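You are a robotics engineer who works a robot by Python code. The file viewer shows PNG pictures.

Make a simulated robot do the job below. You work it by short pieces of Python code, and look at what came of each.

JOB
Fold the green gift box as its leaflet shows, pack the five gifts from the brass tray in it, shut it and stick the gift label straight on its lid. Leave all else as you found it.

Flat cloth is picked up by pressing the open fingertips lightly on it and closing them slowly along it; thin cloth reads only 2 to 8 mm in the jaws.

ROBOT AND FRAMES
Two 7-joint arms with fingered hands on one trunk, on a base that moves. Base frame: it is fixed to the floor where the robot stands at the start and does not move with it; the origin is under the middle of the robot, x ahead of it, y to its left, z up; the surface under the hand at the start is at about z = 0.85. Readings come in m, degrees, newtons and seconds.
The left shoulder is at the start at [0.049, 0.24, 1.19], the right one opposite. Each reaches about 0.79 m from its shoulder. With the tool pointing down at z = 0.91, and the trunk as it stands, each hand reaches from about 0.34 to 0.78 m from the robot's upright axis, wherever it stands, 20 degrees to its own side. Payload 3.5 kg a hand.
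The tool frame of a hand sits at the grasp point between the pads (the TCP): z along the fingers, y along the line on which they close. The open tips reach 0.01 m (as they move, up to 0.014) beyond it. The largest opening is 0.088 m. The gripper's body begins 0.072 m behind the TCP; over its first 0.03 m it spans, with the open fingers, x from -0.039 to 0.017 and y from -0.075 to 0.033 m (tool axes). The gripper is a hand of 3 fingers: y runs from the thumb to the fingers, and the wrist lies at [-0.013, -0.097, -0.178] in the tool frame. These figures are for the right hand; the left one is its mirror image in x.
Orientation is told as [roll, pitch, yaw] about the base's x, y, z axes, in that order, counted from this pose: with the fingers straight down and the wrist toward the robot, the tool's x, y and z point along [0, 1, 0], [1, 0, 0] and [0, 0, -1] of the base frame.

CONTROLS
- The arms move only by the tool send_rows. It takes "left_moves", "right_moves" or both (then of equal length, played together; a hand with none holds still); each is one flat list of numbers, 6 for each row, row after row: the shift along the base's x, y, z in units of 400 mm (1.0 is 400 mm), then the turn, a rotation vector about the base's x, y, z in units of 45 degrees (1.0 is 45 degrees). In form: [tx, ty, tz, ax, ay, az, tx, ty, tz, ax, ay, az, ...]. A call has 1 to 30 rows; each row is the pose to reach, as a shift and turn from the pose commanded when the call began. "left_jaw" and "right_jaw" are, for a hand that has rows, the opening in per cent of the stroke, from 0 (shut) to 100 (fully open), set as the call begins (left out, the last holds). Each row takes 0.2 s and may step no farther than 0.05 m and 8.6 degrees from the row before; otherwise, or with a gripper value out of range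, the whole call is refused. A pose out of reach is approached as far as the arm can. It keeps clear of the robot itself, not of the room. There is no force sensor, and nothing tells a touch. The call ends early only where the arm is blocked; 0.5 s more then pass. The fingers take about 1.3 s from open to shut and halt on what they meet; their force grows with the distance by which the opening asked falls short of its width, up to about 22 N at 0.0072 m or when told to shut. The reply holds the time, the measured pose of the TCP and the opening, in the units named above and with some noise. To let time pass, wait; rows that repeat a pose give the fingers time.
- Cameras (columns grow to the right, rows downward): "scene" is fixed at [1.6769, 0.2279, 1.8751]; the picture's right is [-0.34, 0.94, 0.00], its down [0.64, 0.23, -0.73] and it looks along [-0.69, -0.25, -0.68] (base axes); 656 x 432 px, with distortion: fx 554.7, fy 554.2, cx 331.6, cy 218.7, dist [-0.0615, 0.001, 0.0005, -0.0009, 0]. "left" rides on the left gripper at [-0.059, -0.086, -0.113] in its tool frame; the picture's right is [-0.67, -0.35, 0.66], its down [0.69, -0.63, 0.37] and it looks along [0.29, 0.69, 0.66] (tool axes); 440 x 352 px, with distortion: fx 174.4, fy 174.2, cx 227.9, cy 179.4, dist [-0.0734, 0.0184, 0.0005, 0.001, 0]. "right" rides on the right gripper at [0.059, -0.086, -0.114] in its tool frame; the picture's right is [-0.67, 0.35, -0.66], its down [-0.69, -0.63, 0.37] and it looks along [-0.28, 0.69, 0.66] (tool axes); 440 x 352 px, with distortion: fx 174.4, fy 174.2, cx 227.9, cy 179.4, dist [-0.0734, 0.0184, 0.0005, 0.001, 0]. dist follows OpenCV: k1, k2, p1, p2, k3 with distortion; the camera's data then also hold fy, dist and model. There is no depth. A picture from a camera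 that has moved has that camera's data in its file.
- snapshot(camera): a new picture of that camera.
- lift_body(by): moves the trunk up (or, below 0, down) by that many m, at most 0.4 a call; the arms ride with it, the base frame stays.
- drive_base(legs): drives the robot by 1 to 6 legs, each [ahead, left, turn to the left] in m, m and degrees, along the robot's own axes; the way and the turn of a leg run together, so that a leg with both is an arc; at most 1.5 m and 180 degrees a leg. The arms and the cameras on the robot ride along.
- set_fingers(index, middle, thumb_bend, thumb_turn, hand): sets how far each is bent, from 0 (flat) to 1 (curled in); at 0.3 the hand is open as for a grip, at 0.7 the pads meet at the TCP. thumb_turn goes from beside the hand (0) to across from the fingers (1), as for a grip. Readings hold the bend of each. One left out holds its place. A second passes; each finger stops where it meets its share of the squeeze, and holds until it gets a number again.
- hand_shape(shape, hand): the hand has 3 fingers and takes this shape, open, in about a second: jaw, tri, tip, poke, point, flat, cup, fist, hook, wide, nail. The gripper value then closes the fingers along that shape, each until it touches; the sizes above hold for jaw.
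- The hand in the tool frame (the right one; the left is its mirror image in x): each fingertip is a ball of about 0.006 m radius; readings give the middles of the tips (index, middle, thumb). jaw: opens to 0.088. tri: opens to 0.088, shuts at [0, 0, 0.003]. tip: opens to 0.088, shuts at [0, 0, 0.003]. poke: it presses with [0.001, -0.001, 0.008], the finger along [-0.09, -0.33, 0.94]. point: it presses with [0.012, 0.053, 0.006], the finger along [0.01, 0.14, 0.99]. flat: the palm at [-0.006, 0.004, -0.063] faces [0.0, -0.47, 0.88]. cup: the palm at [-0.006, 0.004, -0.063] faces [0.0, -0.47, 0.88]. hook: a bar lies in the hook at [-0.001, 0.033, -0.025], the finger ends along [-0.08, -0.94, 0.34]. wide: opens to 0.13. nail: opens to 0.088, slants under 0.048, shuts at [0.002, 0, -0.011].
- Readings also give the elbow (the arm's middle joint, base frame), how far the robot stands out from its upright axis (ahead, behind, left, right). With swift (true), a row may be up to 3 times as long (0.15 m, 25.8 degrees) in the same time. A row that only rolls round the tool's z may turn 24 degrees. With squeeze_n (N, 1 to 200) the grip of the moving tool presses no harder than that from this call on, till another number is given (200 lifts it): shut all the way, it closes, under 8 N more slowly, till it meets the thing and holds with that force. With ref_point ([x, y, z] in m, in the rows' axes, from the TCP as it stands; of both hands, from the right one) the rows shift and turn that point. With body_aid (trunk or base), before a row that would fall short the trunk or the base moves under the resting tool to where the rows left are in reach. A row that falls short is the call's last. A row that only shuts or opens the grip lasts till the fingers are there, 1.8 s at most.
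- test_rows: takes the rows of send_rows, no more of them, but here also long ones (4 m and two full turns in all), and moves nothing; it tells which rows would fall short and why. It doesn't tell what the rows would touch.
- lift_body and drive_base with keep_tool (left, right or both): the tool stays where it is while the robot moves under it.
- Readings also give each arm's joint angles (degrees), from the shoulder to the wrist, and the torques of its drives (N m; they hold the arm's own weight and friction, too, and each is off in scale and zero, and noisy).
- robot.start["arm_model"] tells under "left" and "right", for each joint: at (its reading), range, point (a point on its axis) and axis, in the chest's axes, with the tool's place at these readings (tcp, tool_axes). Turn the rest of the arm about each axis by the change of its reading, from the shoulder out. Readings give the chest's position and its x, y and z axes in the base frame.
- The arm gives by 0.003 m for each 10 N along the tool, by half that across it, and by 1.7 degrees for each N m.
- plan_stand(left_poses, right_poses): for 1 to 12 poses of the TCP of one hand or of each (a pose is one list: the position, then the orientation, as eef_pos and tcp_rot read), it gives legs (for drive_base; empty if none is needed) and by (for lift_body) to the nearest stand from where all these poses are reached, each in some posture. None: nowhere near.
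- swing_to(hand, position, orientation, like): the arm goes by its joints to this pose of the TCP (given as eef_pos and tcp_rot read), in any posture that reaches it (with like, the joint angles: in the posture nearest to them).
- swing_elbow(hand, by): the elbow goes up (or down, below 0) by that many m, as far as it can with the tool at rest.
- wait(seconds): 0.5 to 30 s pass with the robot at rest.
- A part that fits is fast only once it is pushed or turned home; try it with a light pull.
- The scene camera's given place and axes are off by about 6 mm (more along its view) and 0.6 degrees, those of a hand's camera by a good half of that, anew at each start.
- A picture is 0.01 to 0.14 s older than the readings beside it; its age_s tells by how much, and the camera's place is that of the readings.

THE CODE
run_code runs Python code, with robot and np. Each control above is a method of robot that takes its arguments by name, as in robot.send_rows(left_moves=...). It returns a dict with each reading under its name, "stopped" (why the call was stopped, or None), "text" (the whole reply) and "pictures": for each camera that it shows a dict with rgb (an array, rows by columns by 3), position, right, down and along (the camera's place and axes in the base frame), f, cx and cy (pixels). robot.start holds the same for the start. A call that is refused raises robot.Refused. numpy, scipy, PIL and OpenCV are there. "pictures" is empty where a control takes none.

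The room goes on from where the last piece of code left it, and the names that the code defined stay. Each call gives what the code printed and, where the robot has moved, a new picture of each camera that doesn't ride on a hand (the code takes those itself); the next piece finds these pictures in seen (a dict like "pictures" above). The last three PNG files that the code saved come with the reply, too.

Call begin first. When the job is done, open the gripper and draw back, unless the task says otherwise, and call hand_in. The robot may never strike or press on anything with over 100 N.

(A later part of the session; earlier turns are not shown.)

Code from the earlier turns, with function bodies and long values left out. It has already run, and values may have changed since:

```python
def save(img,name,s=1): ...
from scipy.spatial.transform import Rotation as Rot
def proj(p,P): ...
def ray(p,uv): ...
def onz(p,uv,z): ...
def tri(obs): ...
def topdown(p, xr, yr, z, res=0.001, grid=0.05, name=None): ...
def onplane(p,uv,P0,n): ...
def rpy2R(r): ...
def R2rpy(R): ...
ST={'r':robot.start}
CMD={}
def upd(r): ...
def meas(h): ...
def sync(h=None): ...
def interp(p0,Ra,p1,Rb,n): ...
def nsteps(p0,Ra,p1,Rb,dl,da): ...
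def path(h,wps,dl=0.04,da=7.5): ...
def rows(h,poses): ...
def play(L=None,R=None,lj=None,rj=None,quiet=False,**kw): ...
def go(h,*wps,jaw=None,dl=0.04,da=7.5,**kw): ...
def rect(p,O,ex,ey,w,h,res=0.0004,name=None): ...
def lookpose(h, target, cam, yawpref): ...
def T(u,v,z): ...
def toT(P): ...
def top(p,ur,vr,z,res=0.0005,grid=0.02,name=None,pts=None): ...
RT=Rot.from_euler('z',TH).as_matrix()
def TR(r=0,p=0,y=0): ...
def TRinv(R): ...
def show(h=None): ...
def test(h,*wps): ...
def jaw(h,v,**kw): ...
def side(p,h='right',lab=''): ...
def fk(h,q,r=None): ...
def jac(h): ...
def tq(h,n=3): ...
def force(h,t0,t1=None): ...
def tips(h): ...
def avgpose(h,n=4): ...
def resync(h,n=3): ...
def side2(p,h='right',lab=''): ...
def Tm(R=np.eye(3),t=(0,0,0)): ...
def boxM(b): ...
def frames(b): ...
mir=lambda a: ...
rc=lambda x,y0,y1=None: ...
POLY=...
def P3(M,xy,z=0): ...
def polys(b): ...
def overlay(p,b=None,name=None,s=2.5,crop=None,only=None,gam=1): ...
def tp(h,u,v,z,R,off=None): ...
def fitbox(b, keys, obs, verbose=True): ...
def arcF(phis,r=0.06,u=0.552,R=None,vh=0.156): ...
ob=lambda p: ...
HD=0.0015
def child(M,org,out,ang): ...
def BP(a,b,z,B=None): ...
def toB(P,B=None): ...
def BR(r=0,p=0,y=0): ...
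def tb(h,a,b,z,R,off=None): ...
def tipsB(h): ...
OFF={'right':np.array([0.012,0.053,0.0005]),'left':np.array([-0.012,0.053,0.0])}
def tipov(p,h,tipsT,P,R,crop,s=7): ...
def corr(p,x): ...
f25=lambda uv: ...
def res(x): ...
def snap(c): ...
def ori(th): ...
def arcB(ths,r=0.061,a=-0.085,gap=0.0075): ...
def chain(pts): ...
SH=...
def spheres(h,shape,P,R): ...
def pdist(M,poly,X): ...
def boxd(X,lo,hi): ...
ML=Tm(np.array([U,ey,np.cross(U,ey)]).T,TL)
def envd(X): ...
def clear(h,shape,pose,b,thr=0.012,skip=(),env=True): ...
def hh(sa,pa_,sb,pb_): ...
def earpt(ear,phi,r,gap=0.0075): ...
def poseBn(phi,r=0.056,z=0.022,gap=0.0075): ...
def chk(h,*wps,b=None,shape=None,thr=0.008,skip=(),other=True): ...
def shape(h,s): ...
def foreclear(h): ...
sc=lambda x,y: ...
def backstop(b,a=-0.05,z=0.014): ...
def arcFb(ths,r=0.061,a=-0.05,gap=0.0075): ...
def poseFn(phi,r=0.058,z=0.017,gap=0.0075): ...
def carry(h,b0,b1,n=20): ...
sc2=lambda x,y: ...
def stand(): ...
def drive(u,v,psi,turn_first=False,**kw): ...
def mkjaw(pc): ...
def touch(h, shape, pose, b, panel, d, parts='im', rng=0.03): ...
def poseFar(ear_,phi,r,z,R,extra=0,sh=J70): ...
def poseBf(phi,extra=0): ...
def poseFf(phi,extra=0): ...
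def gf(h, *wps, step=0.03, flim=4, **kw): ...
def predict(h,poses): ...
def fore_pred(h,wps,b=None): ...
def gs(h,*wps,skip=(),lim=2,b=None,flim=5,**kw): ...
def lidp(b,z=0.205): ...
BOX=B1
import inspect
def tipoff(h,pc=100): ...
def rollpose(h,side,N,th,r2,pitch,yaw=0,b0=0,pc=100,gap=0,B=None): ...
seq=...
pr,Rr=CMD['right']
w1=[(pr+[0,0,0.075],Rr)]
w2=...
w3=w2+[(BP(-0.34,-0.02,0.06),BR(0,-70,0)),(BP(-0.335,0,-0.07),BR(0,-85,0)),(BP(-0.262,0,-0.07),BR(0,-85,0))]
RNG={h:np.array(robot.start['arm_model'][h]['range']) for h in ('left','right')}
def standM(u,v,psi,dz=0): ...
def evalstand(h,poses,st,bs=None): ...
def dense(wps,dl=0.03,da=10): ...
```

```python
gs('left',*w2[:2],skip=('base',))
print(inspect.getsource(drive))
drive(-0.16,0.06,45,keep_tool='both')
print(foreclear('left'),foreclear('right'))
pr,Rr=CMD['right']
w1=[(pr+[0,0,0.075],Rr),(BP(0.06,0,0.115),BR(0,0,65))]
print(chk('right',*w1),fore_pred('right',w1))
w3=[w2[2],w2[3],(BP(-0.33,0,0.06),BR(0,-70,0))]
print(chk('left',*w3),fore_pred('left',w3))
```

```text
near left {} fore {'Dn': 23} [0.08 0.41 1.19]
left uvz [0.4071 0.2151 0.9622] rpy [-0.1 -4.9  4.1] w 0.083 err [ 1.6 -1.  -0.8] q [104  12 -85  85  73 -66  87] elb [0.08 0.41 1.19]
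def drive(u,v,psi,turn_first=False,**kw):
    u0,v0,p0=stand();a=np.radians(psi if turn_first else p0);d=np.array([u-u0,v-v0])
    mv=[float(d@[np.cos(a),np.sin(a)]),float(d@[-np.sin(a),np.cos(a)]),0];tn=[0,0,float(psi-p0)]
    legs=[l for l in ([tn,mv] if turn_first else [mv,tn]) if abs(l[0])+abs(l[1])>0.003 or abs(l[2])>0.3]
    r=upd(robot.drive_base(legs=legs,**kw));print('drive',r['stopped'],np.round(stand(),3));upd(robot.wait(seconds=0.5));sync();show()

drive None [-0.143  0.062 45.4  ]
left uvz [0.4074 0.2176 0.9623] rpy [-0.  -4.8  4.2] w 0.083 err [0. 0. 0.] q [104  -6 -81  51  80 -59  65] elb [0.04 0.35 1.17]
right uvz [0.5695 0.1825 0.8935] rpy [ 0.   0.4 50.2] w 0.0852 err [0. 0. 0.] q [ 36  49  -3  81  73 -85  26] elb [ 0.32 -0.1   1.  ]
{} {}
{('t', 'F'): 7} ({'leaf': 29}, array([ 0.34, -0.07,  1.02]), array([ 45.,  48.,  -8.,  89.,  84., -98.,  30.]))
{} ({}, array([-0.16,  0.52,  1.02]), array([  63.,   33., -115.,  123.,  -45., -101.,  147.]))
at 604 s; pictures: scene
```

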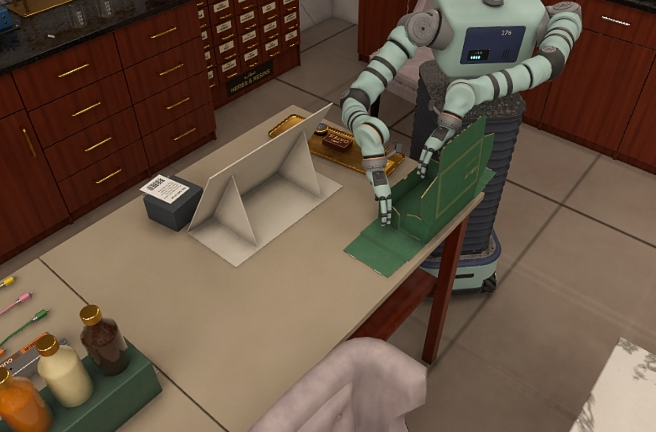

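```python
gs('left',*w3)
gs('right',*w1)
pl_=snap('left');pr_=snap('right');ps_=snap('scene')
overlay(ps_,BOX,'o.png',s=4,crop=(260,70,560,340));overlay(pr_,BOX,'r.png',gam=0.7);overlay(pl_,BOX,'l.png',gam=0.7)
```

```text
left uvz [0.1142 0.2549 0.9141] rpy [  0.2 -70.1  -1.4] w 0.083 err [-1.8 -0.8  1.1] q [  64   33 -116  123  -45 -102  147] elb [-0.16  0.51  1.02]
near right {('t', 'F'): 7} fore {'leaf': 30} [ 0.34 -0.07  1.02]
right uvz [0.5057 0.2488 0.9695] rpy [-0.1 -0.1 63.9] w 0.0852 err [-0.3 -0.7  1.5] q [ 45  49  -8  89  84 -98  30] elb [ 0.34 -0.07  1.03]
at 609 s; pictures: scene, o.png, r.png, l.png
```

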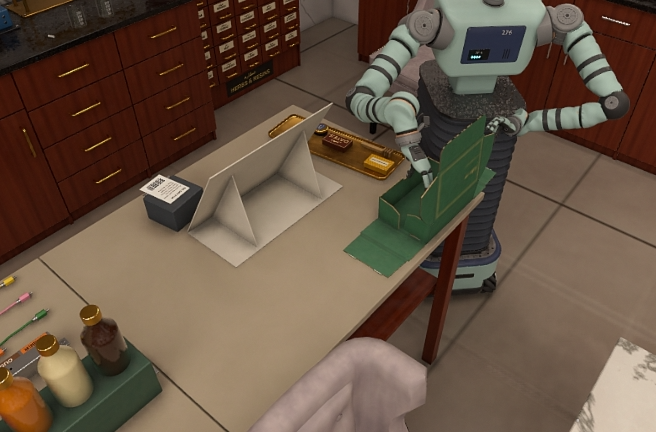

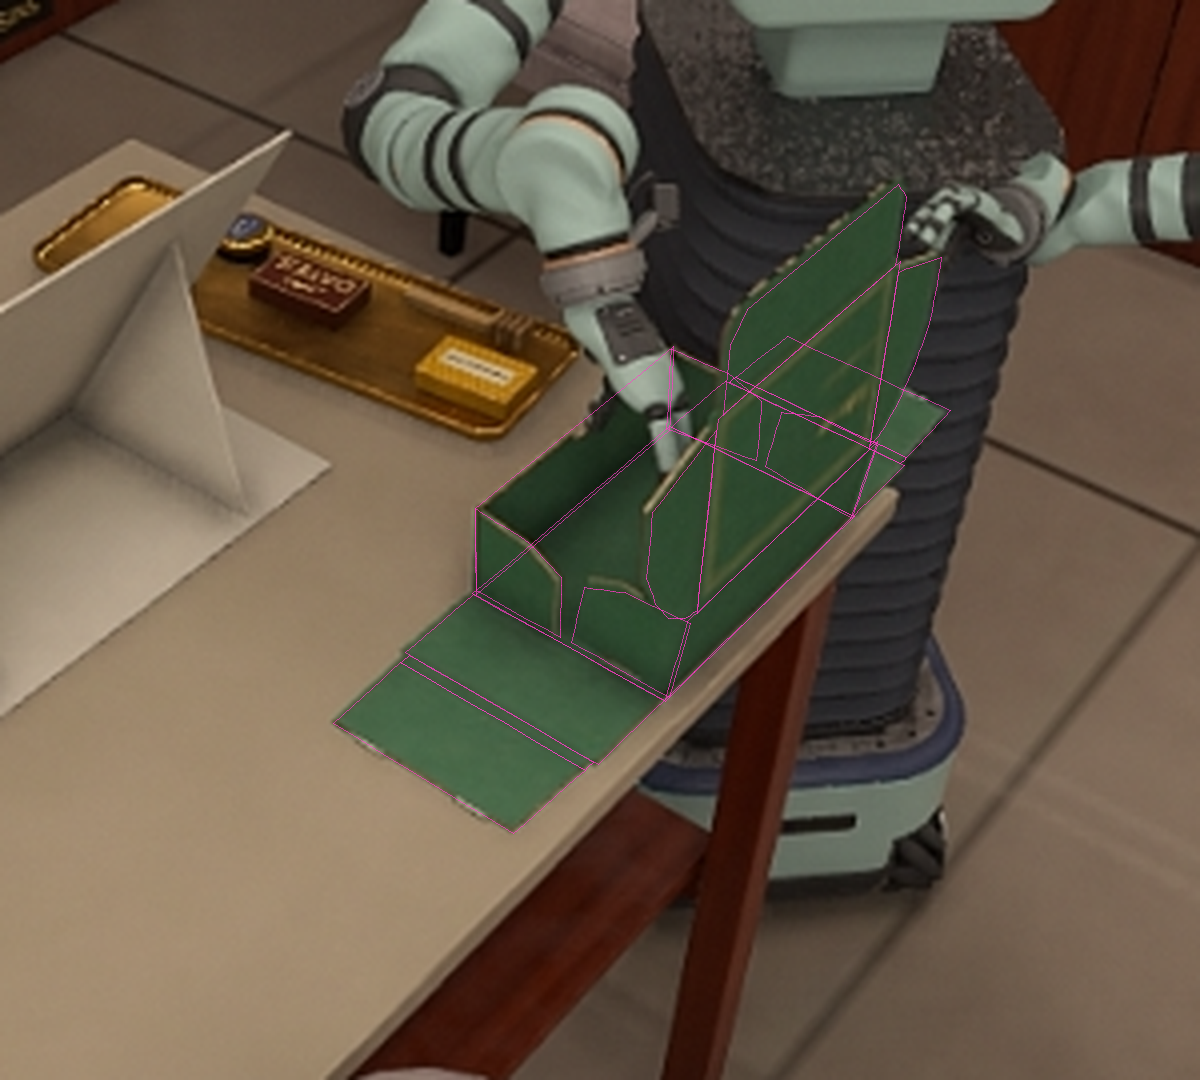

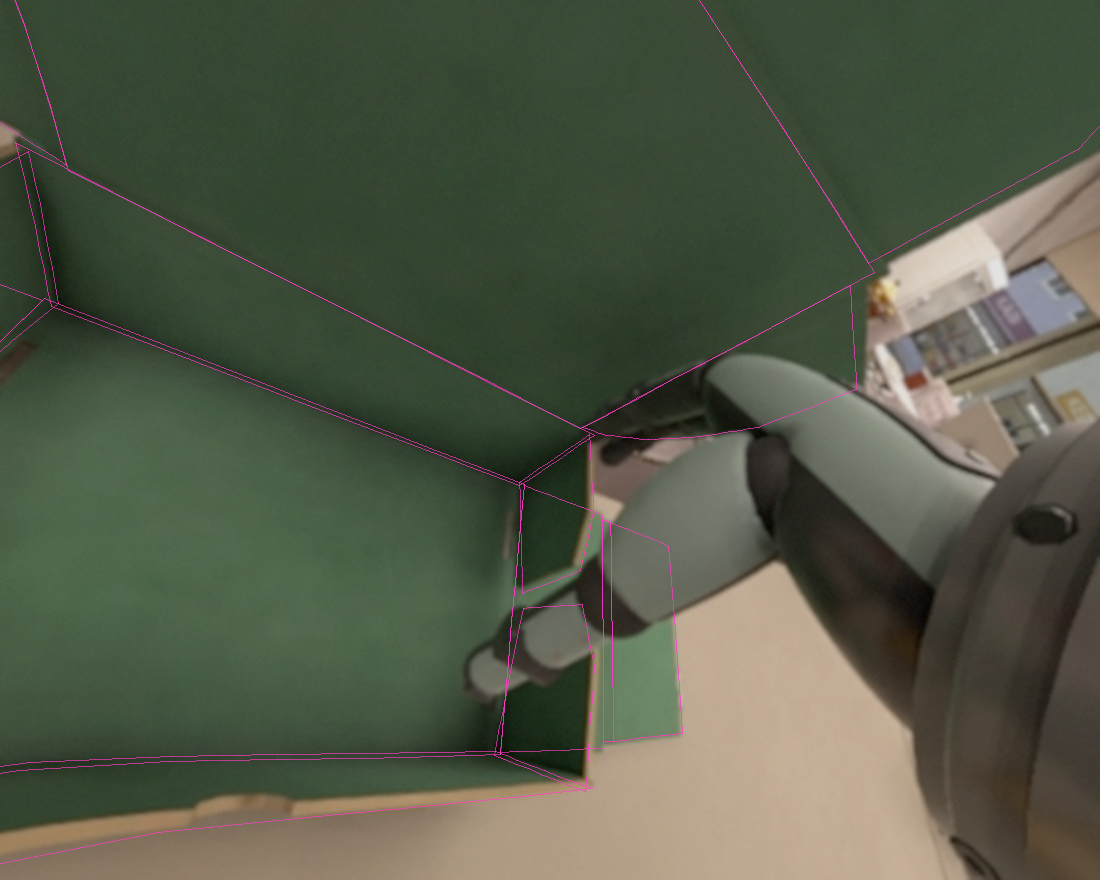

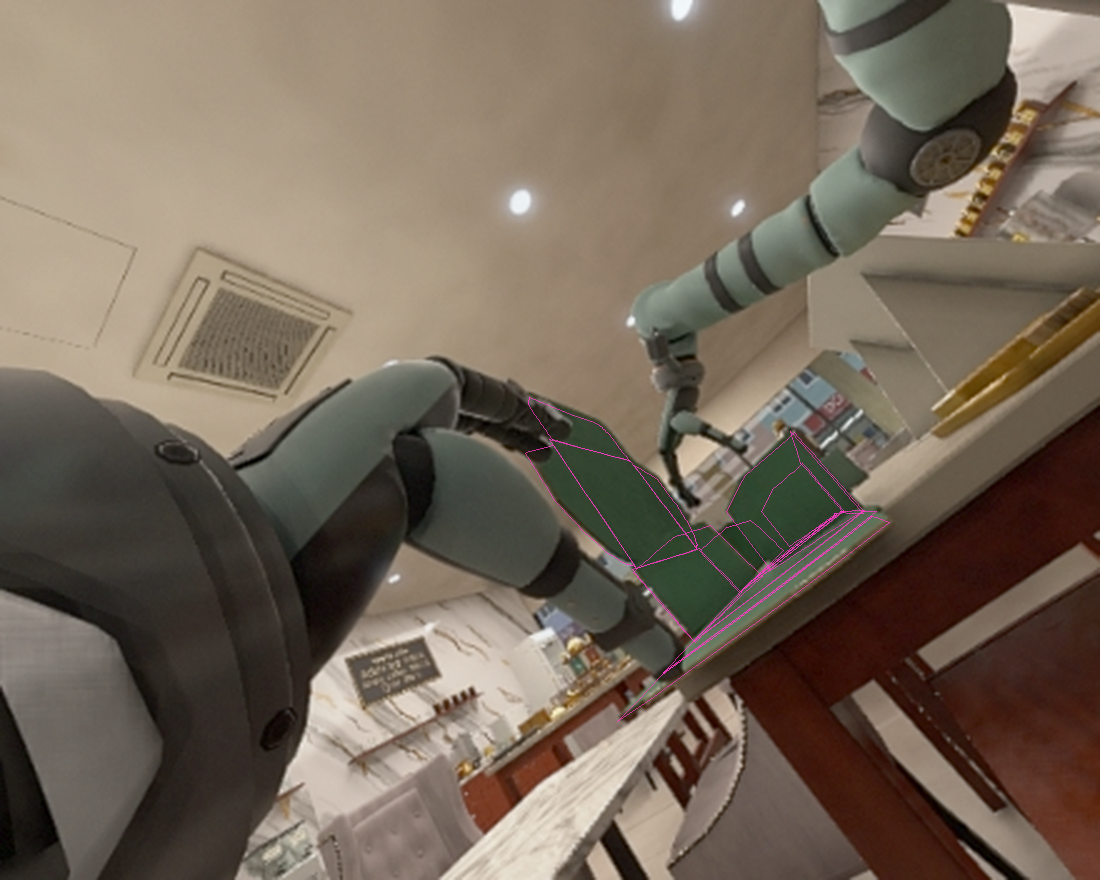

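```python
overlay(pl_,BOX,'l.png',s=8,crop=(235,150,365,295),gam=0.7,only=['Fn','Bn','F','B','Dn'])
t0r=resync('right')
gs('right',(BP(0.06,0,0.02),BR(0,0,65)),skip=('base','table'))
t0r=resync('right')
for z in (0.008,0.005,0.003,0.0015):
    go('right',(BP(0.06,0,z),BR(0,0,65)),quiet=True);print(z,force('right',t0r).round(1),toB(meas('right')[0]).round(4))
def under(pt,yw=0):
    R=BR(0,pt,yw);return [(BP(-0.315,0,-0.03)-R@tipoff('left'),R),(BP(-0.255,0,-0.03)-R@tipoff('left'),R)]
for pt,yw in ((-72,0),(-72,10),(-78,10)):
    w=under(pt,yw);print(pt,yw,chk('left',*w),fore_pred('left',w));test('left',*w)
```

```text
resync right [-0.2 -0.8  1.3]
right uvz [0.5059 0.2494 0.8711] rpy [ 0.2  0.  64.5] w 0.0852 err [-0.1 -0.1 -1.9] q [ 38  43  -9  84  74 -84  19] elb [ 0.31 -0.08  0.98]
resync right [-0.2 -0.3 -1.4]
0.008 [ 2.6  1.2 -2.7] [ 0.0585 -0.0009  0.0102]
0.005 [ 0.2  1.8 -6.3] [ 0.0583 -0.0009  0.01  ]
0.003 [ 1.6  3.8 -9.8] [ 0.0603 -0.0006  0.0097]
0.0015 [  0.3   0.1 -10.6] [ 0.0605 -0.0008  0.0092]
-72 0 {} ({}, array([-0.14,  0.44,  0.94]), array([  53.,   16., -115.,   80.,  -53.,  -98.,  168.]))
left hand would fall short: row 2 (row 2: the arm would meet the robot's body; short by 0.016 m and 0.0 degrees; another posture of the arm reaches the last pose; with body_aid the robot looks for a place from which the rows are in reach)
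-72 10 {} ({}, array([-0.15,  0.41,  0.92]), array([  47.,   13., -111.,   80.,  -48., -103.,  162.]))
left hand would fall short: row 2, 3 (row 2: the arm would meet the robot's body; short by 0.038 m and 3.0 degrees; another posture of the arm reaches the last pose; with body_aid the robot looks for a place from which the rows are in reach)
-78 10 {} ({}, array([-0.15,  0.4 ,  0.91]), array([  45.,   10., -110.,   71.,  -53., -106.,  168.]))
left hand would fall short: row 2, 3 (row 2: the arm would meet the robot's body; short by 0.048 m and 4.0 degrees; another posture of the arm reaches the last pose; with body_aid the robot looks for a place from which the rows are in reach)
at 616 s; pictures: scene, l.png
```

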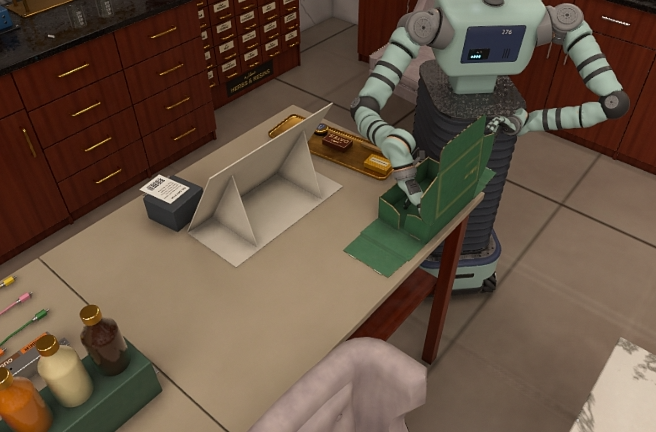

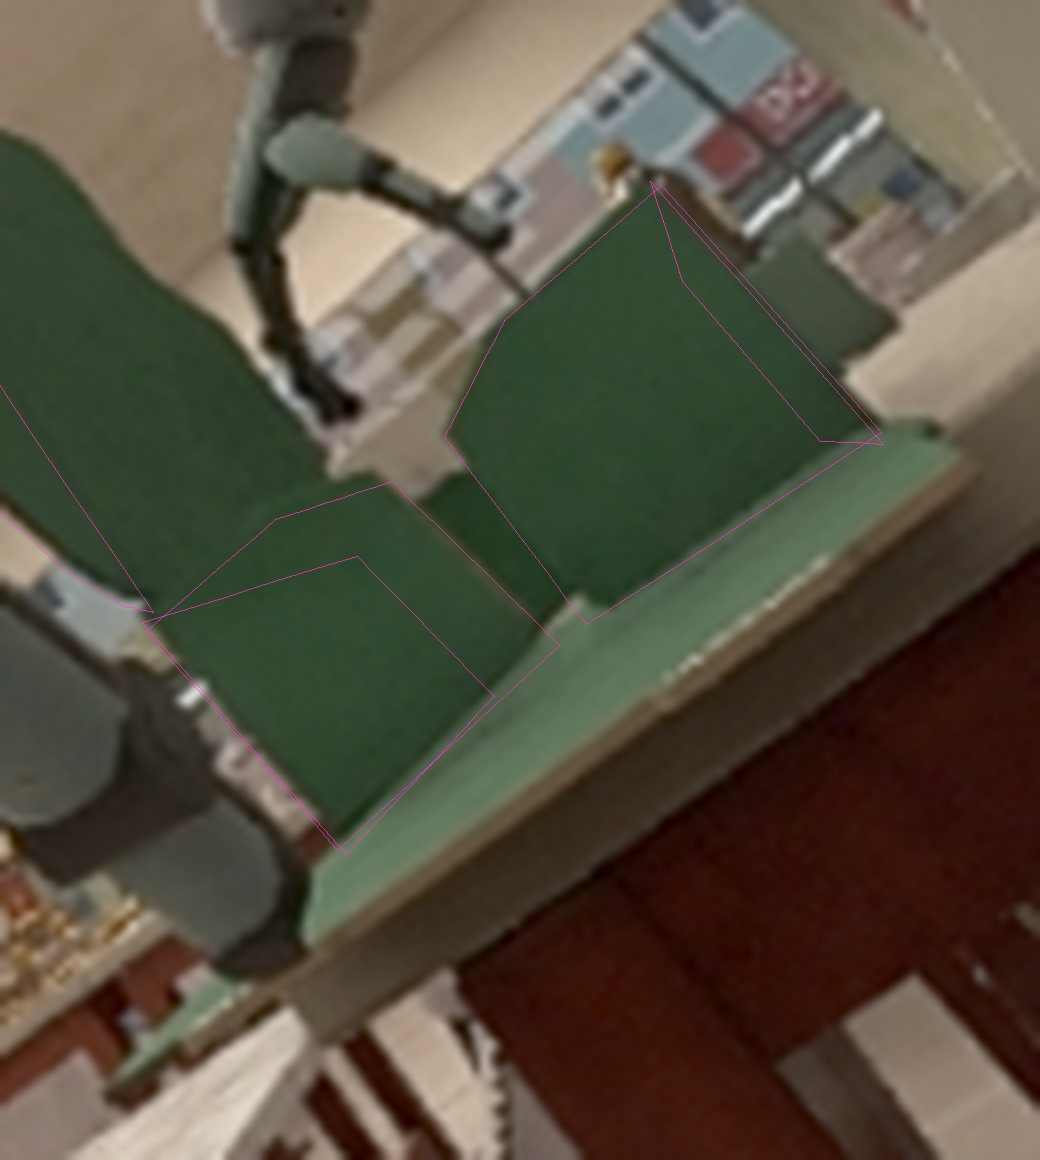

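```python
def lt(a,b,z,pt,yw=0,h='left',pc=100):
    R=BR(0,pt,yw);return (BP(a,b,z)-R@tipoff(h,pc),R)
for pt,yw,b0 in ((-70,0,0.025),(-68,-5,0.02),(-65,0,0.02),(-72,0,0.035)):
    w=[lt(-0.305,b0,0.05,pt,yw),lt(-0.30,b0,-0.028,pt,yw),lt(-0.26,b0,-0.028,pt,yw),lt(-0.25,0.005,-0.022,pt,yw)];print(pt,yw,b0,chk('left',*w),fore_pred('left',w));test('left',*w)
```

```text
-70 0 0.025 {('m', 'N2'): 2} ({}, array([-0.14,  0.45,  0.95]), array([  55.,   18., -115.,   84.,  -51.,  -96.,  165.]))
every row is in reach
-68 -5 0.02 {('m', 'N2'): 0} ({}, array([-0.13,  0.46,  0.97]), array([  59.,   20., -118.,   86.,  -53.,  -93.,  167.]))
every row is in reach
-65 0 0.02 {('m', 'N2'): -1, ('i', 'N2'): 8} ({}, array([-0.14,  0.46,  0.96]), array([  57.,   20., -116.,   90.,  -47.,  -93.,  161.]))
every row is in reach
-72 0 0.035 {('m', 'N2'): 3} ({}, array([-0.14,  0.44,  0.95]), array([  54.,   17., -115.,   82.,  -53.,  -98.,  167.]))
every row is in reach
at 616 s; pictures: scene
```

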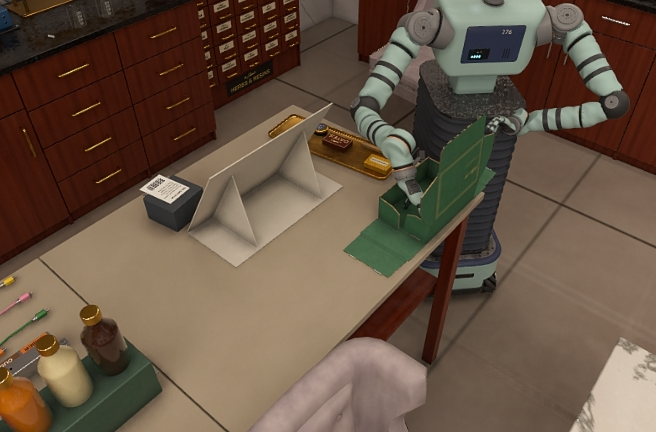

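```python
pt,yw,b0=-70,0,0.025
w=[lt(-0.308,b0,0.05,pt,yw),lt(-0.303,b0,-0.03,pt,yw),lt(-0.26,b0,-0.03,pt,yw),lt(-0.255,0.003,-0.024,pt,yw)]
go('left',*w,dl=0.025)
sq=[(10,16,0.052,-70),(25,30,0.052,-70),(45,36,0.052,-66),(60,36,0.052,-61)]
SW=[rollpose('left','N',*s) for s in sq]
print(fore_pred('left',[s[0] for s in SW]))
go('left',*[s[0] for s in SW],dl=0.012)
b=SW[-1][1]
pl_=snap('left');pr_=snap('right');ps_=snap('scene')
overlay(ps_,b,'o.png',s=4,crop=(260,70,560,340));overlay(pr_,b,'r.png',gam=0.7);overlay(pl_,b,'l.png',gam=0.7)
```

```text
left uvz [0.1705 0.2541 0.7838] rpy [  0.2 -70.1  -1.3] w 0.083 err [-1.3 -1.7  0.5] q [  53   19 -113   85  -55  -94  164] elb [-0.15  0.45  0.95]
({}, array([-0.09,  0.49,  1.05]), array([  75.,   23., -100.,  108.,  -26.,  -80.,  139.]))
left uvz [0.2553 0.2505 0.9359] rpy [ -0.  -61.2  -0.8] w 0.083 err [-1.6 -1.   0.2] q [  75   23 -101  108  -26  -81  139] elb [-0.09  0.49  1.05]
at 623 s; pictures: scene, o.png, r.png, l.png
```

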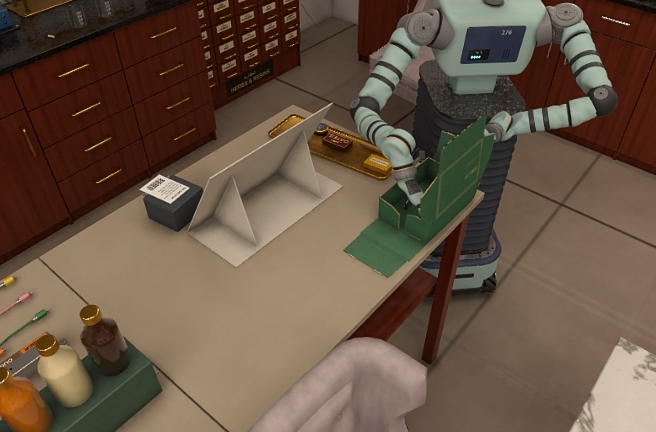

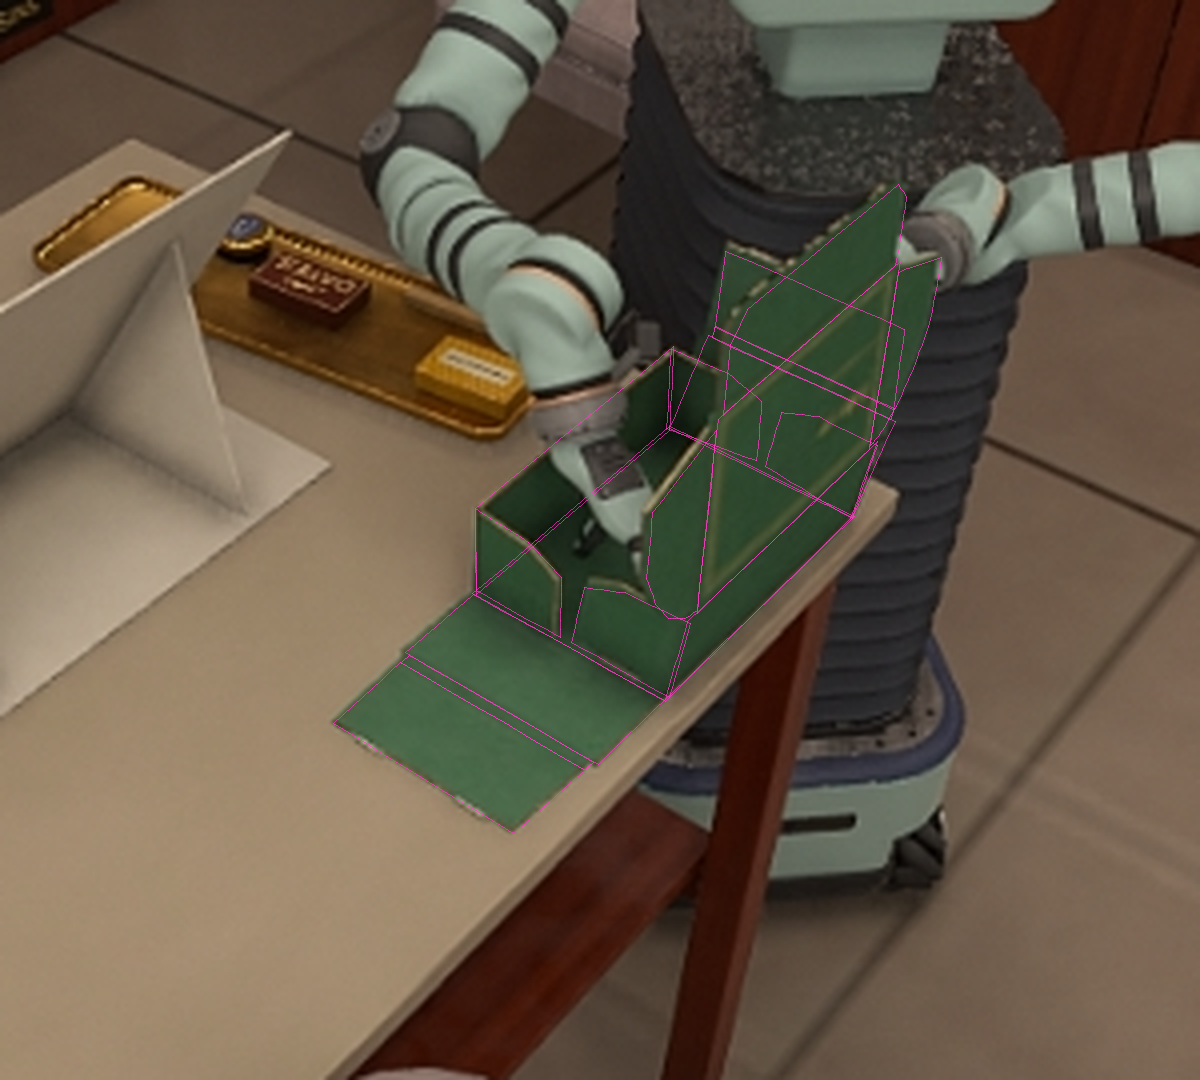

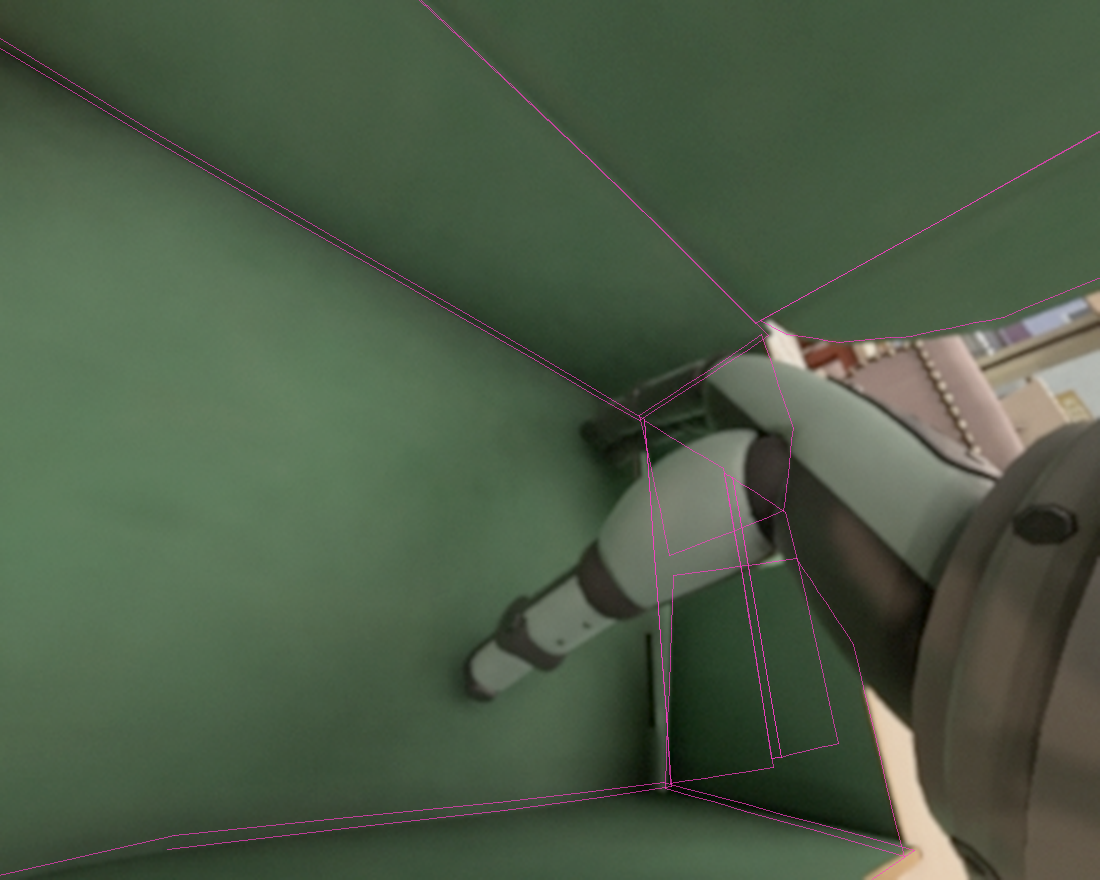

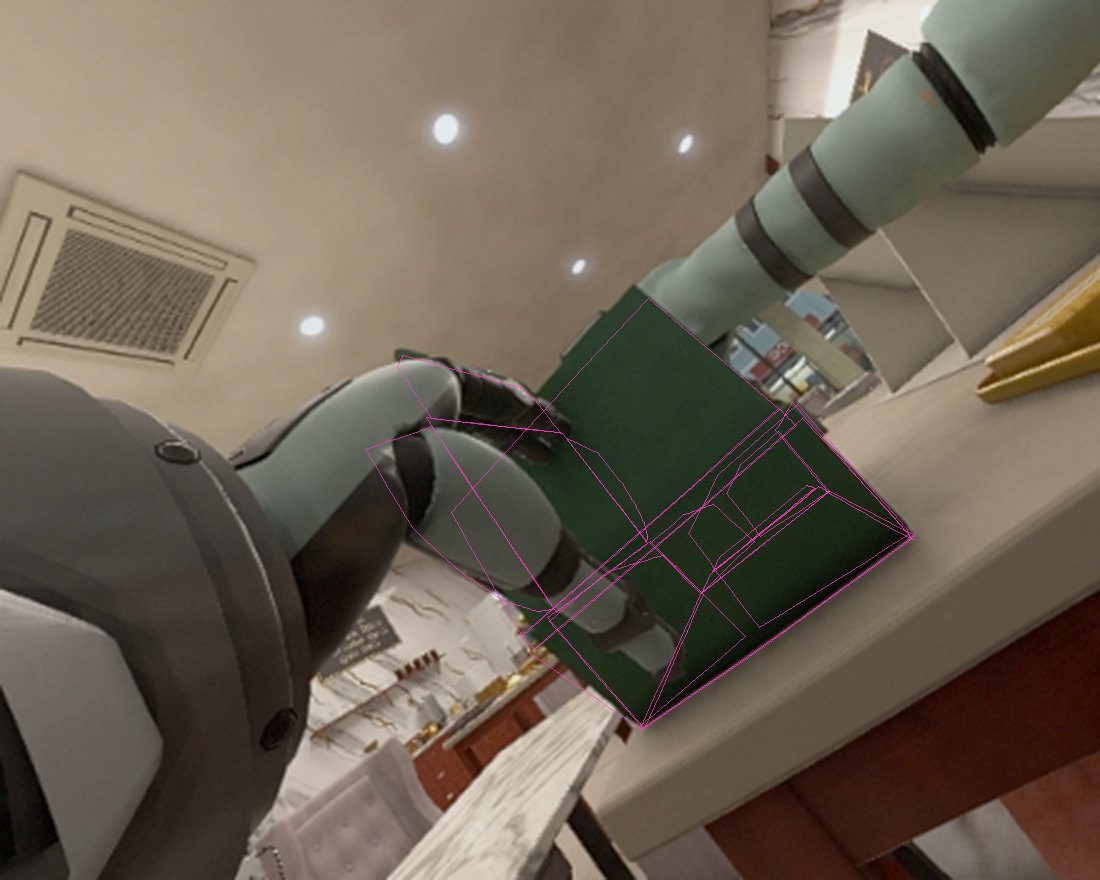

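```python
t0l=np.array(ST['r']['left_joint torques'])
sq=[(75,36,0.052,-56),(90,36,0.052,-50),(90,60,0.052,-40)]
SW=[rollpose('left','N',*s) for s in sq]
print(fore_pred('left',[s[0] for s in SW]))
go('left',*[s[0] for s in SW],dl=0.008)
b=SW[-1][1]
pl_=snap('left');ps_=snap('scene')
overlay(ps_,b,'o.png',s=7,crop=(390,100,520,230));overlay(ps_,b,'o2.png',s=7,crop=(390,100,520,230),only=[]);overlay(pl_,b,'l.png',gam=0.7)
```

```text
({}, array([-0.03,  0.46,  1.13]), array([ 92.,  17., -98.,  97.,   6., -61., 127.]))
left uvz [0.3291 0.2489 0.9373] rpy [ -0.2 -40.5  -0.8] w 0.083 err [-1.6 -1.4  0.4] q [ 92  17 -98  97   5 -62 128] elb [-0.03  0.46  1.13]
at 626 s; pictures: scene, o.png, o2.png, l.png
```

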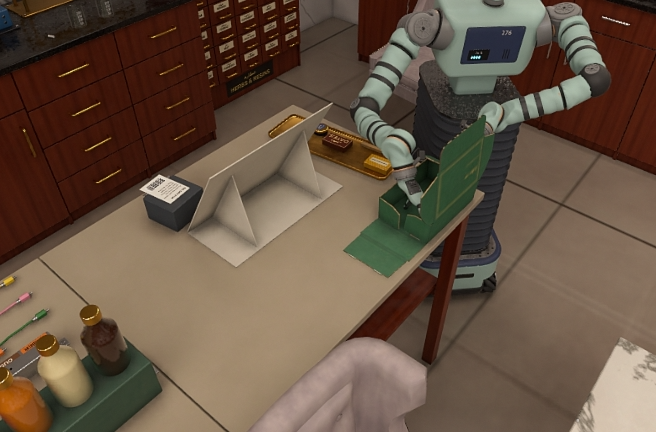

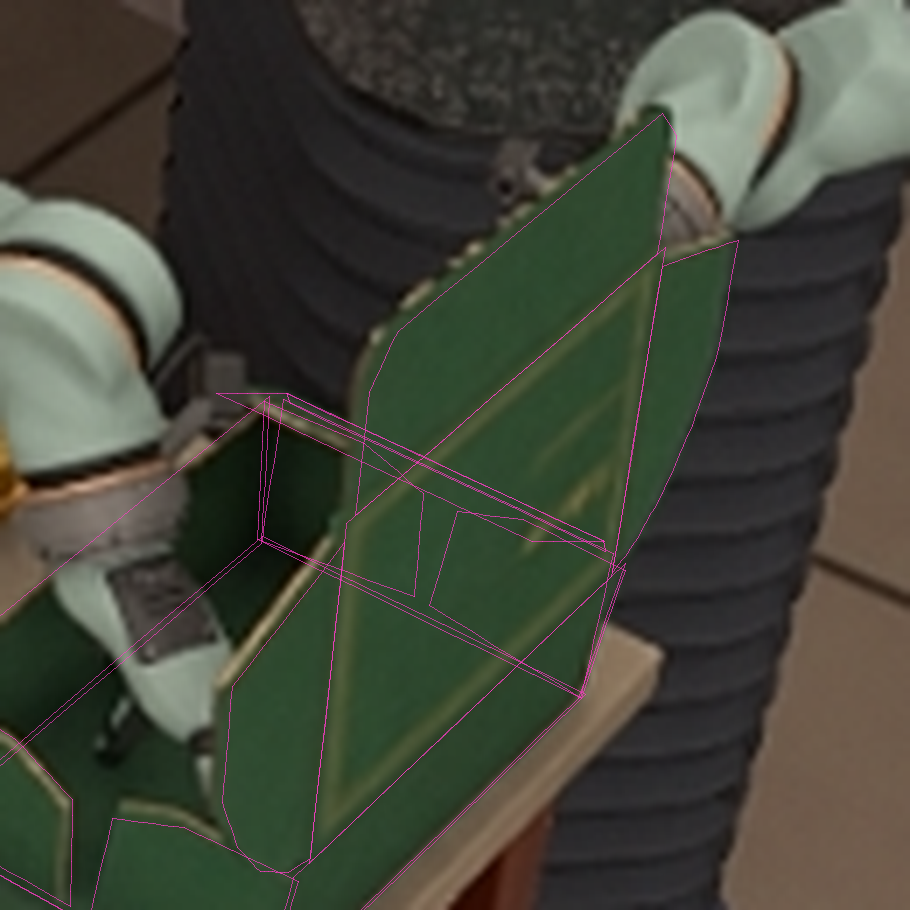

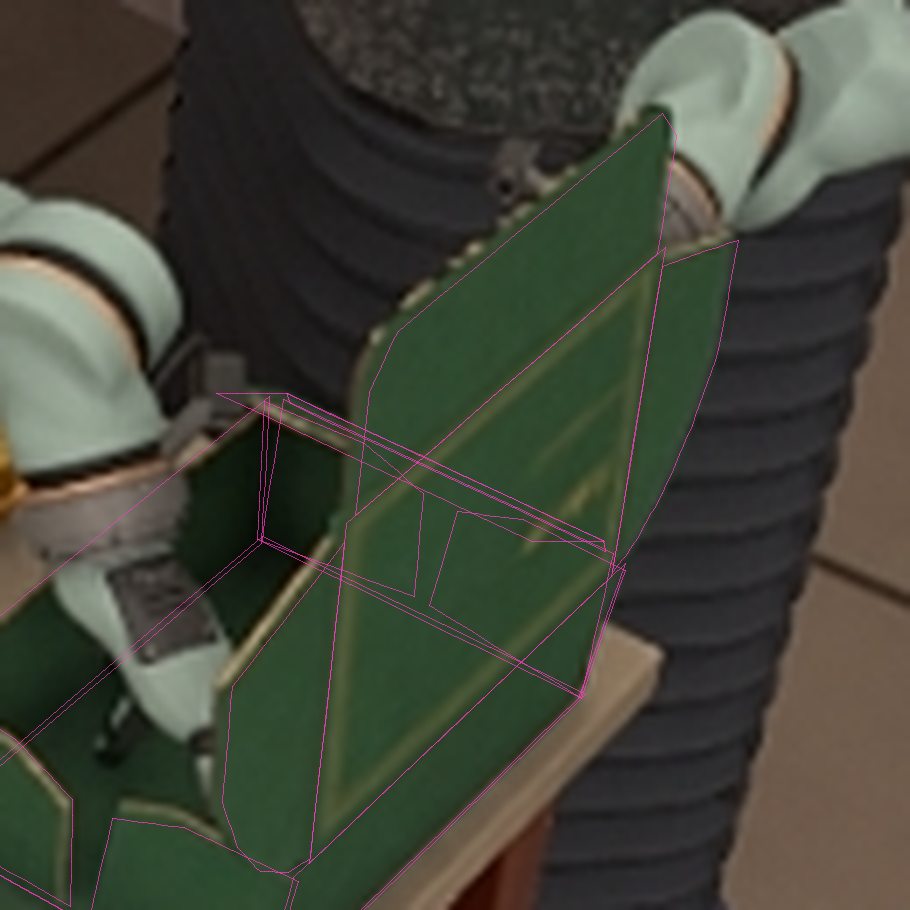

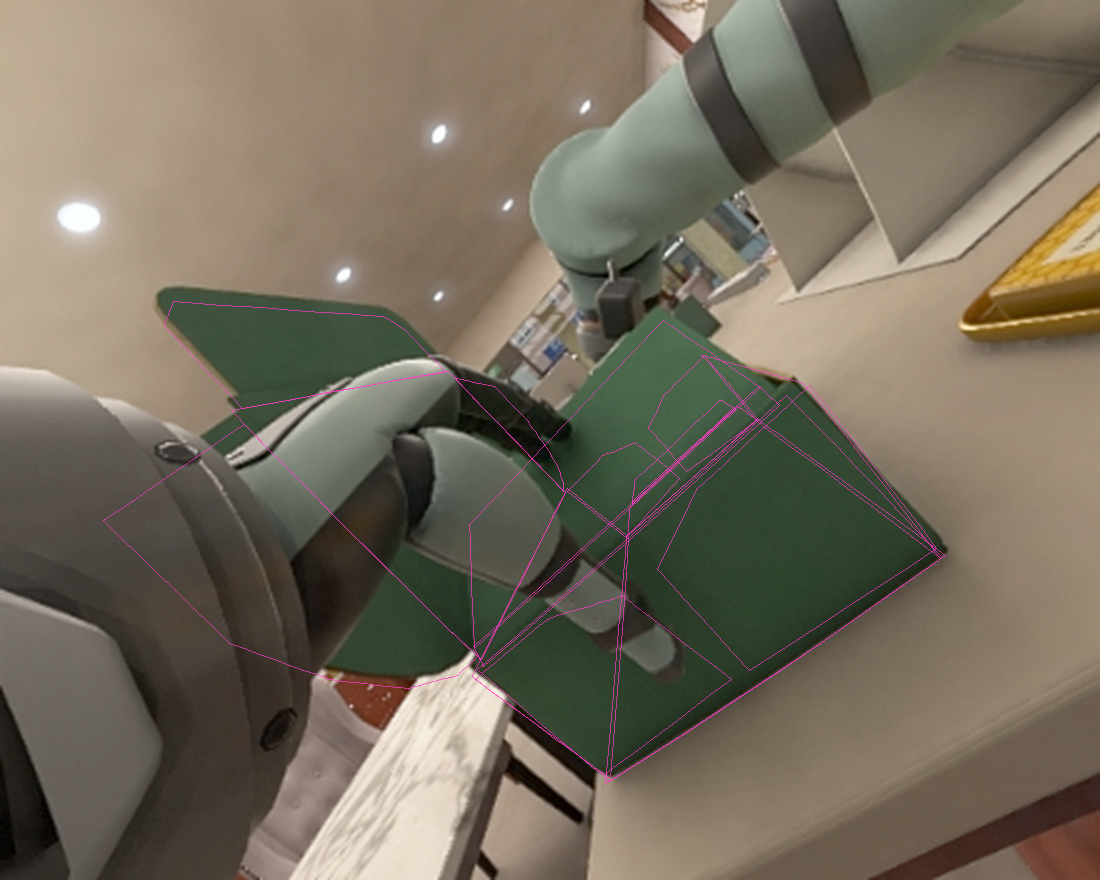

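```python
sq=[(90,75,0.052,-34),(90,90,0.052,-28),(90,115,0.052,-15),(90,135,0.052,-5)]
SW=[rollpose('left','N',*s) for s in sq]
print(fore_pred('left',[s[0] for s in SW]))
go('left',*[s[0] for s in SW],dl=0.005,da=3)
b=SW[-1][1]
pl_=snap('left');ps_=snap('scene')
overlay(ps_,b,'o.png',s=7,crop=(390,100,520,230));save(pl_['rgb'],'l2.png',2.5);overlay(pl_,b,'l.png',gam=0.7)
```

```text
({}, array([0.01, 0.38, 1.24]), array([ 118.,    6., -116.,   81.,   66.,  -30.,   96.]))
left uvz [0.325  0.2498 0.897 ] rpy [ 0.1 -5.2 -0.9] w 0.083 err [-0.3 -0.6  0.3] q [ 117    6 -115   81   66  -32   95] elb [0.01 0.38 1.24]
at 629 s; pictures: scene, o.png, l2.png, l.png
```

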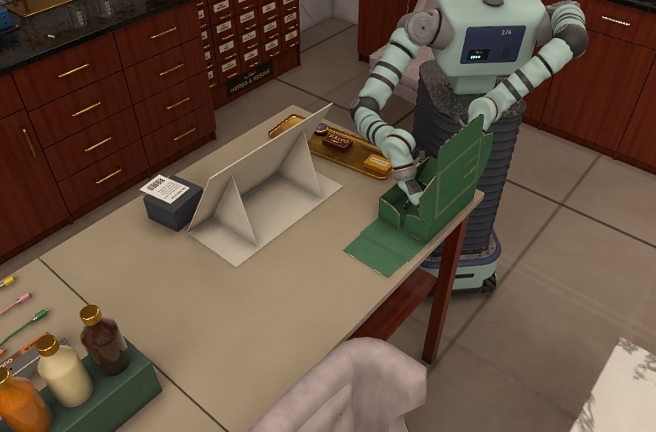

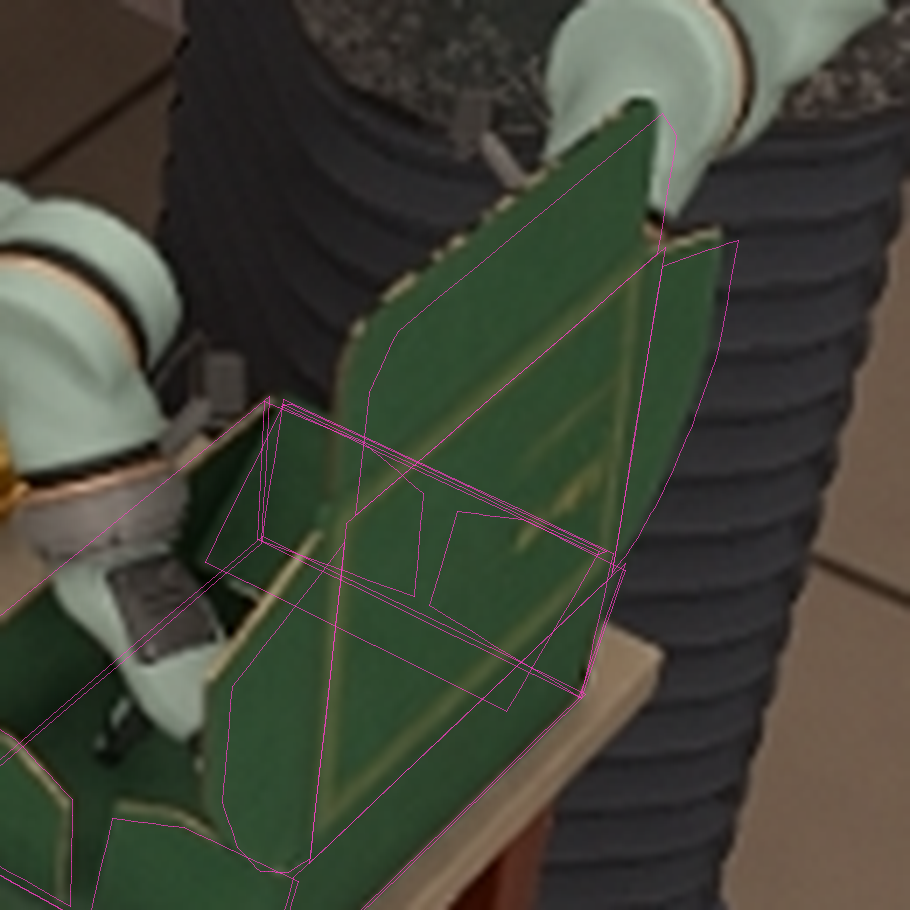

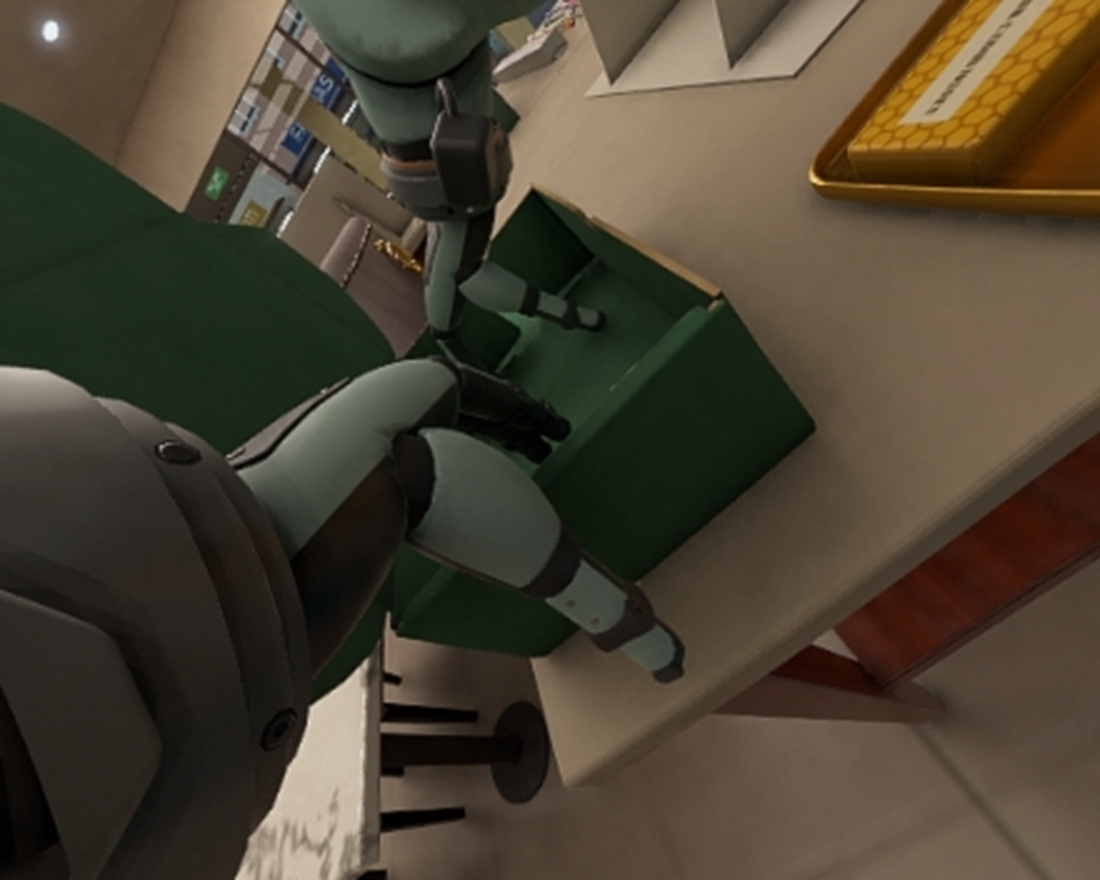

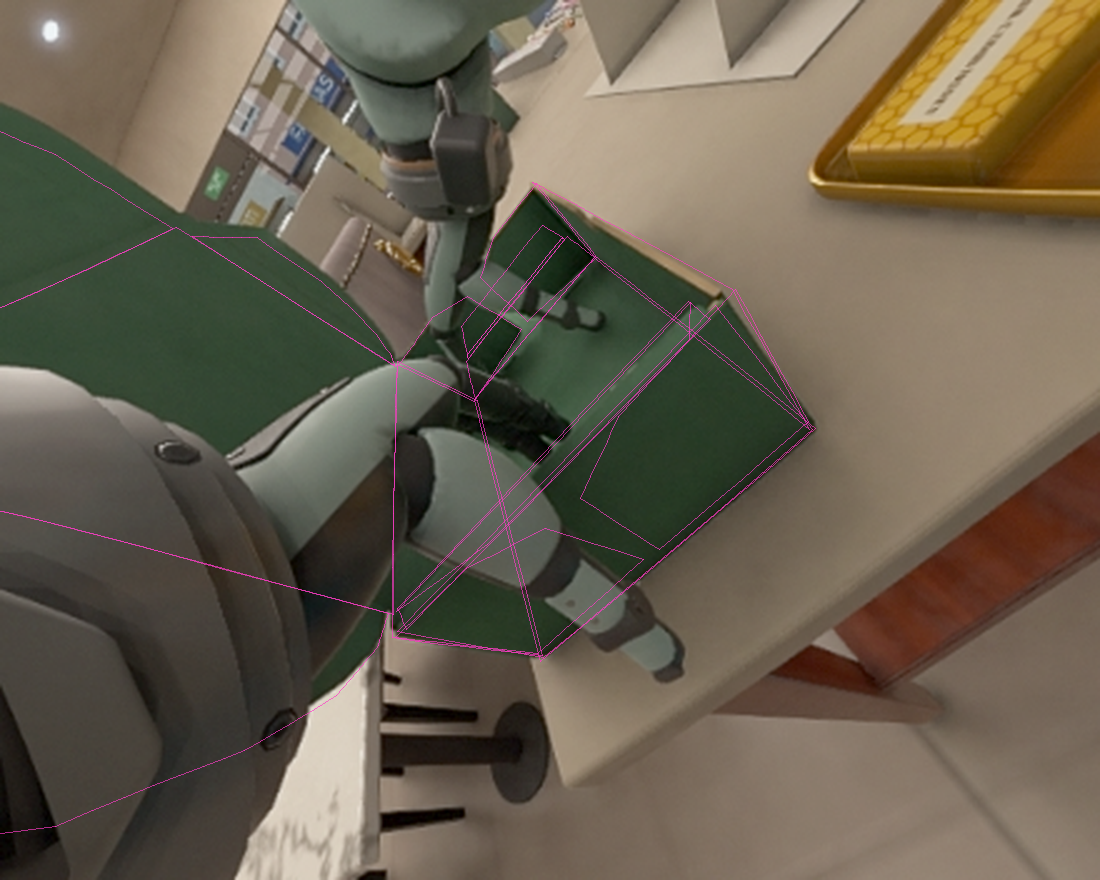

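```python
R0=BR(0,0,0)
go('left',(BP(-0.120,0,0.038),R0),jaw=82,dl=0.003,quiet=True)
go('left',(BP(-0.117,0,0.029),R0),jaw=58,dl=0.003,quiet=True);show('left');print(tipsB('left'))
go('left',(BP(-0.117,0,0.024),R0),jaw=35,dl=0.003,quiet=True);show('left');print(tipsB('left'))
jaw('left',0,squeeze_n=22);upd(robot.wait(seconds=0.5));show('left');print(tipsB('left'))
b=dict(BOX,N=90,N1=90,N2=90,F=88,B=88,Fn=90,Bn=90)
pl_=snap('left');ps_=snap('scene')
overlay(ps_,b,'o.png',s=7,crop=(390,100,520,230));save(pl_['rgb'],'l2.png',2.5);overlay(pl_,b,'l.png',gam=0.7)
```

```text
left uvz [0.3278 0.2516 0.8832] rpy [ 0.1 -0.1 -0.9] w 0.0702 err [-1.2 -0.7  1.2] q [ 116    3 -116   74   83  -30   78] elb [0.02 0.37 1.23]
[[-0.0804 -0.0064  0.0262]
 [-0.0773  0.0081  0.0263]
 [-0.1531 -0.0003  0.0257]]
left uvz [0.3285 0.2519 0.878 ] rpy [ 0.1 -0.1 -0.8] w 0.0459 err [-0.5 -0.5  1. ] q [ 116    3 -116   74   82  -30   79] elb [0.02 0.37 1.23]
[[-0.0878 -0.0058  0.0214]
 [-0.0856  0.0095  0.0221]
 [-0.1425 -0.0016  0.023 ]]
left uvz [0.329  0.2523 0.8769] rpy [ 0.1 -0.2 -0.8] w 0.0263 err [-0.  -0.1 -0.1] q [ 116    3 -116   73   82  -30   79] elb [0.02 0.37 1.23]
[[-0.0962 -0.005   0.021 ]
 [-0.0951  0.0094  0.0205]
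 [-0.1291 -0.0011  0.0232]]
at 634 s; pictures: scene, o.png, l2.png, l.png
```

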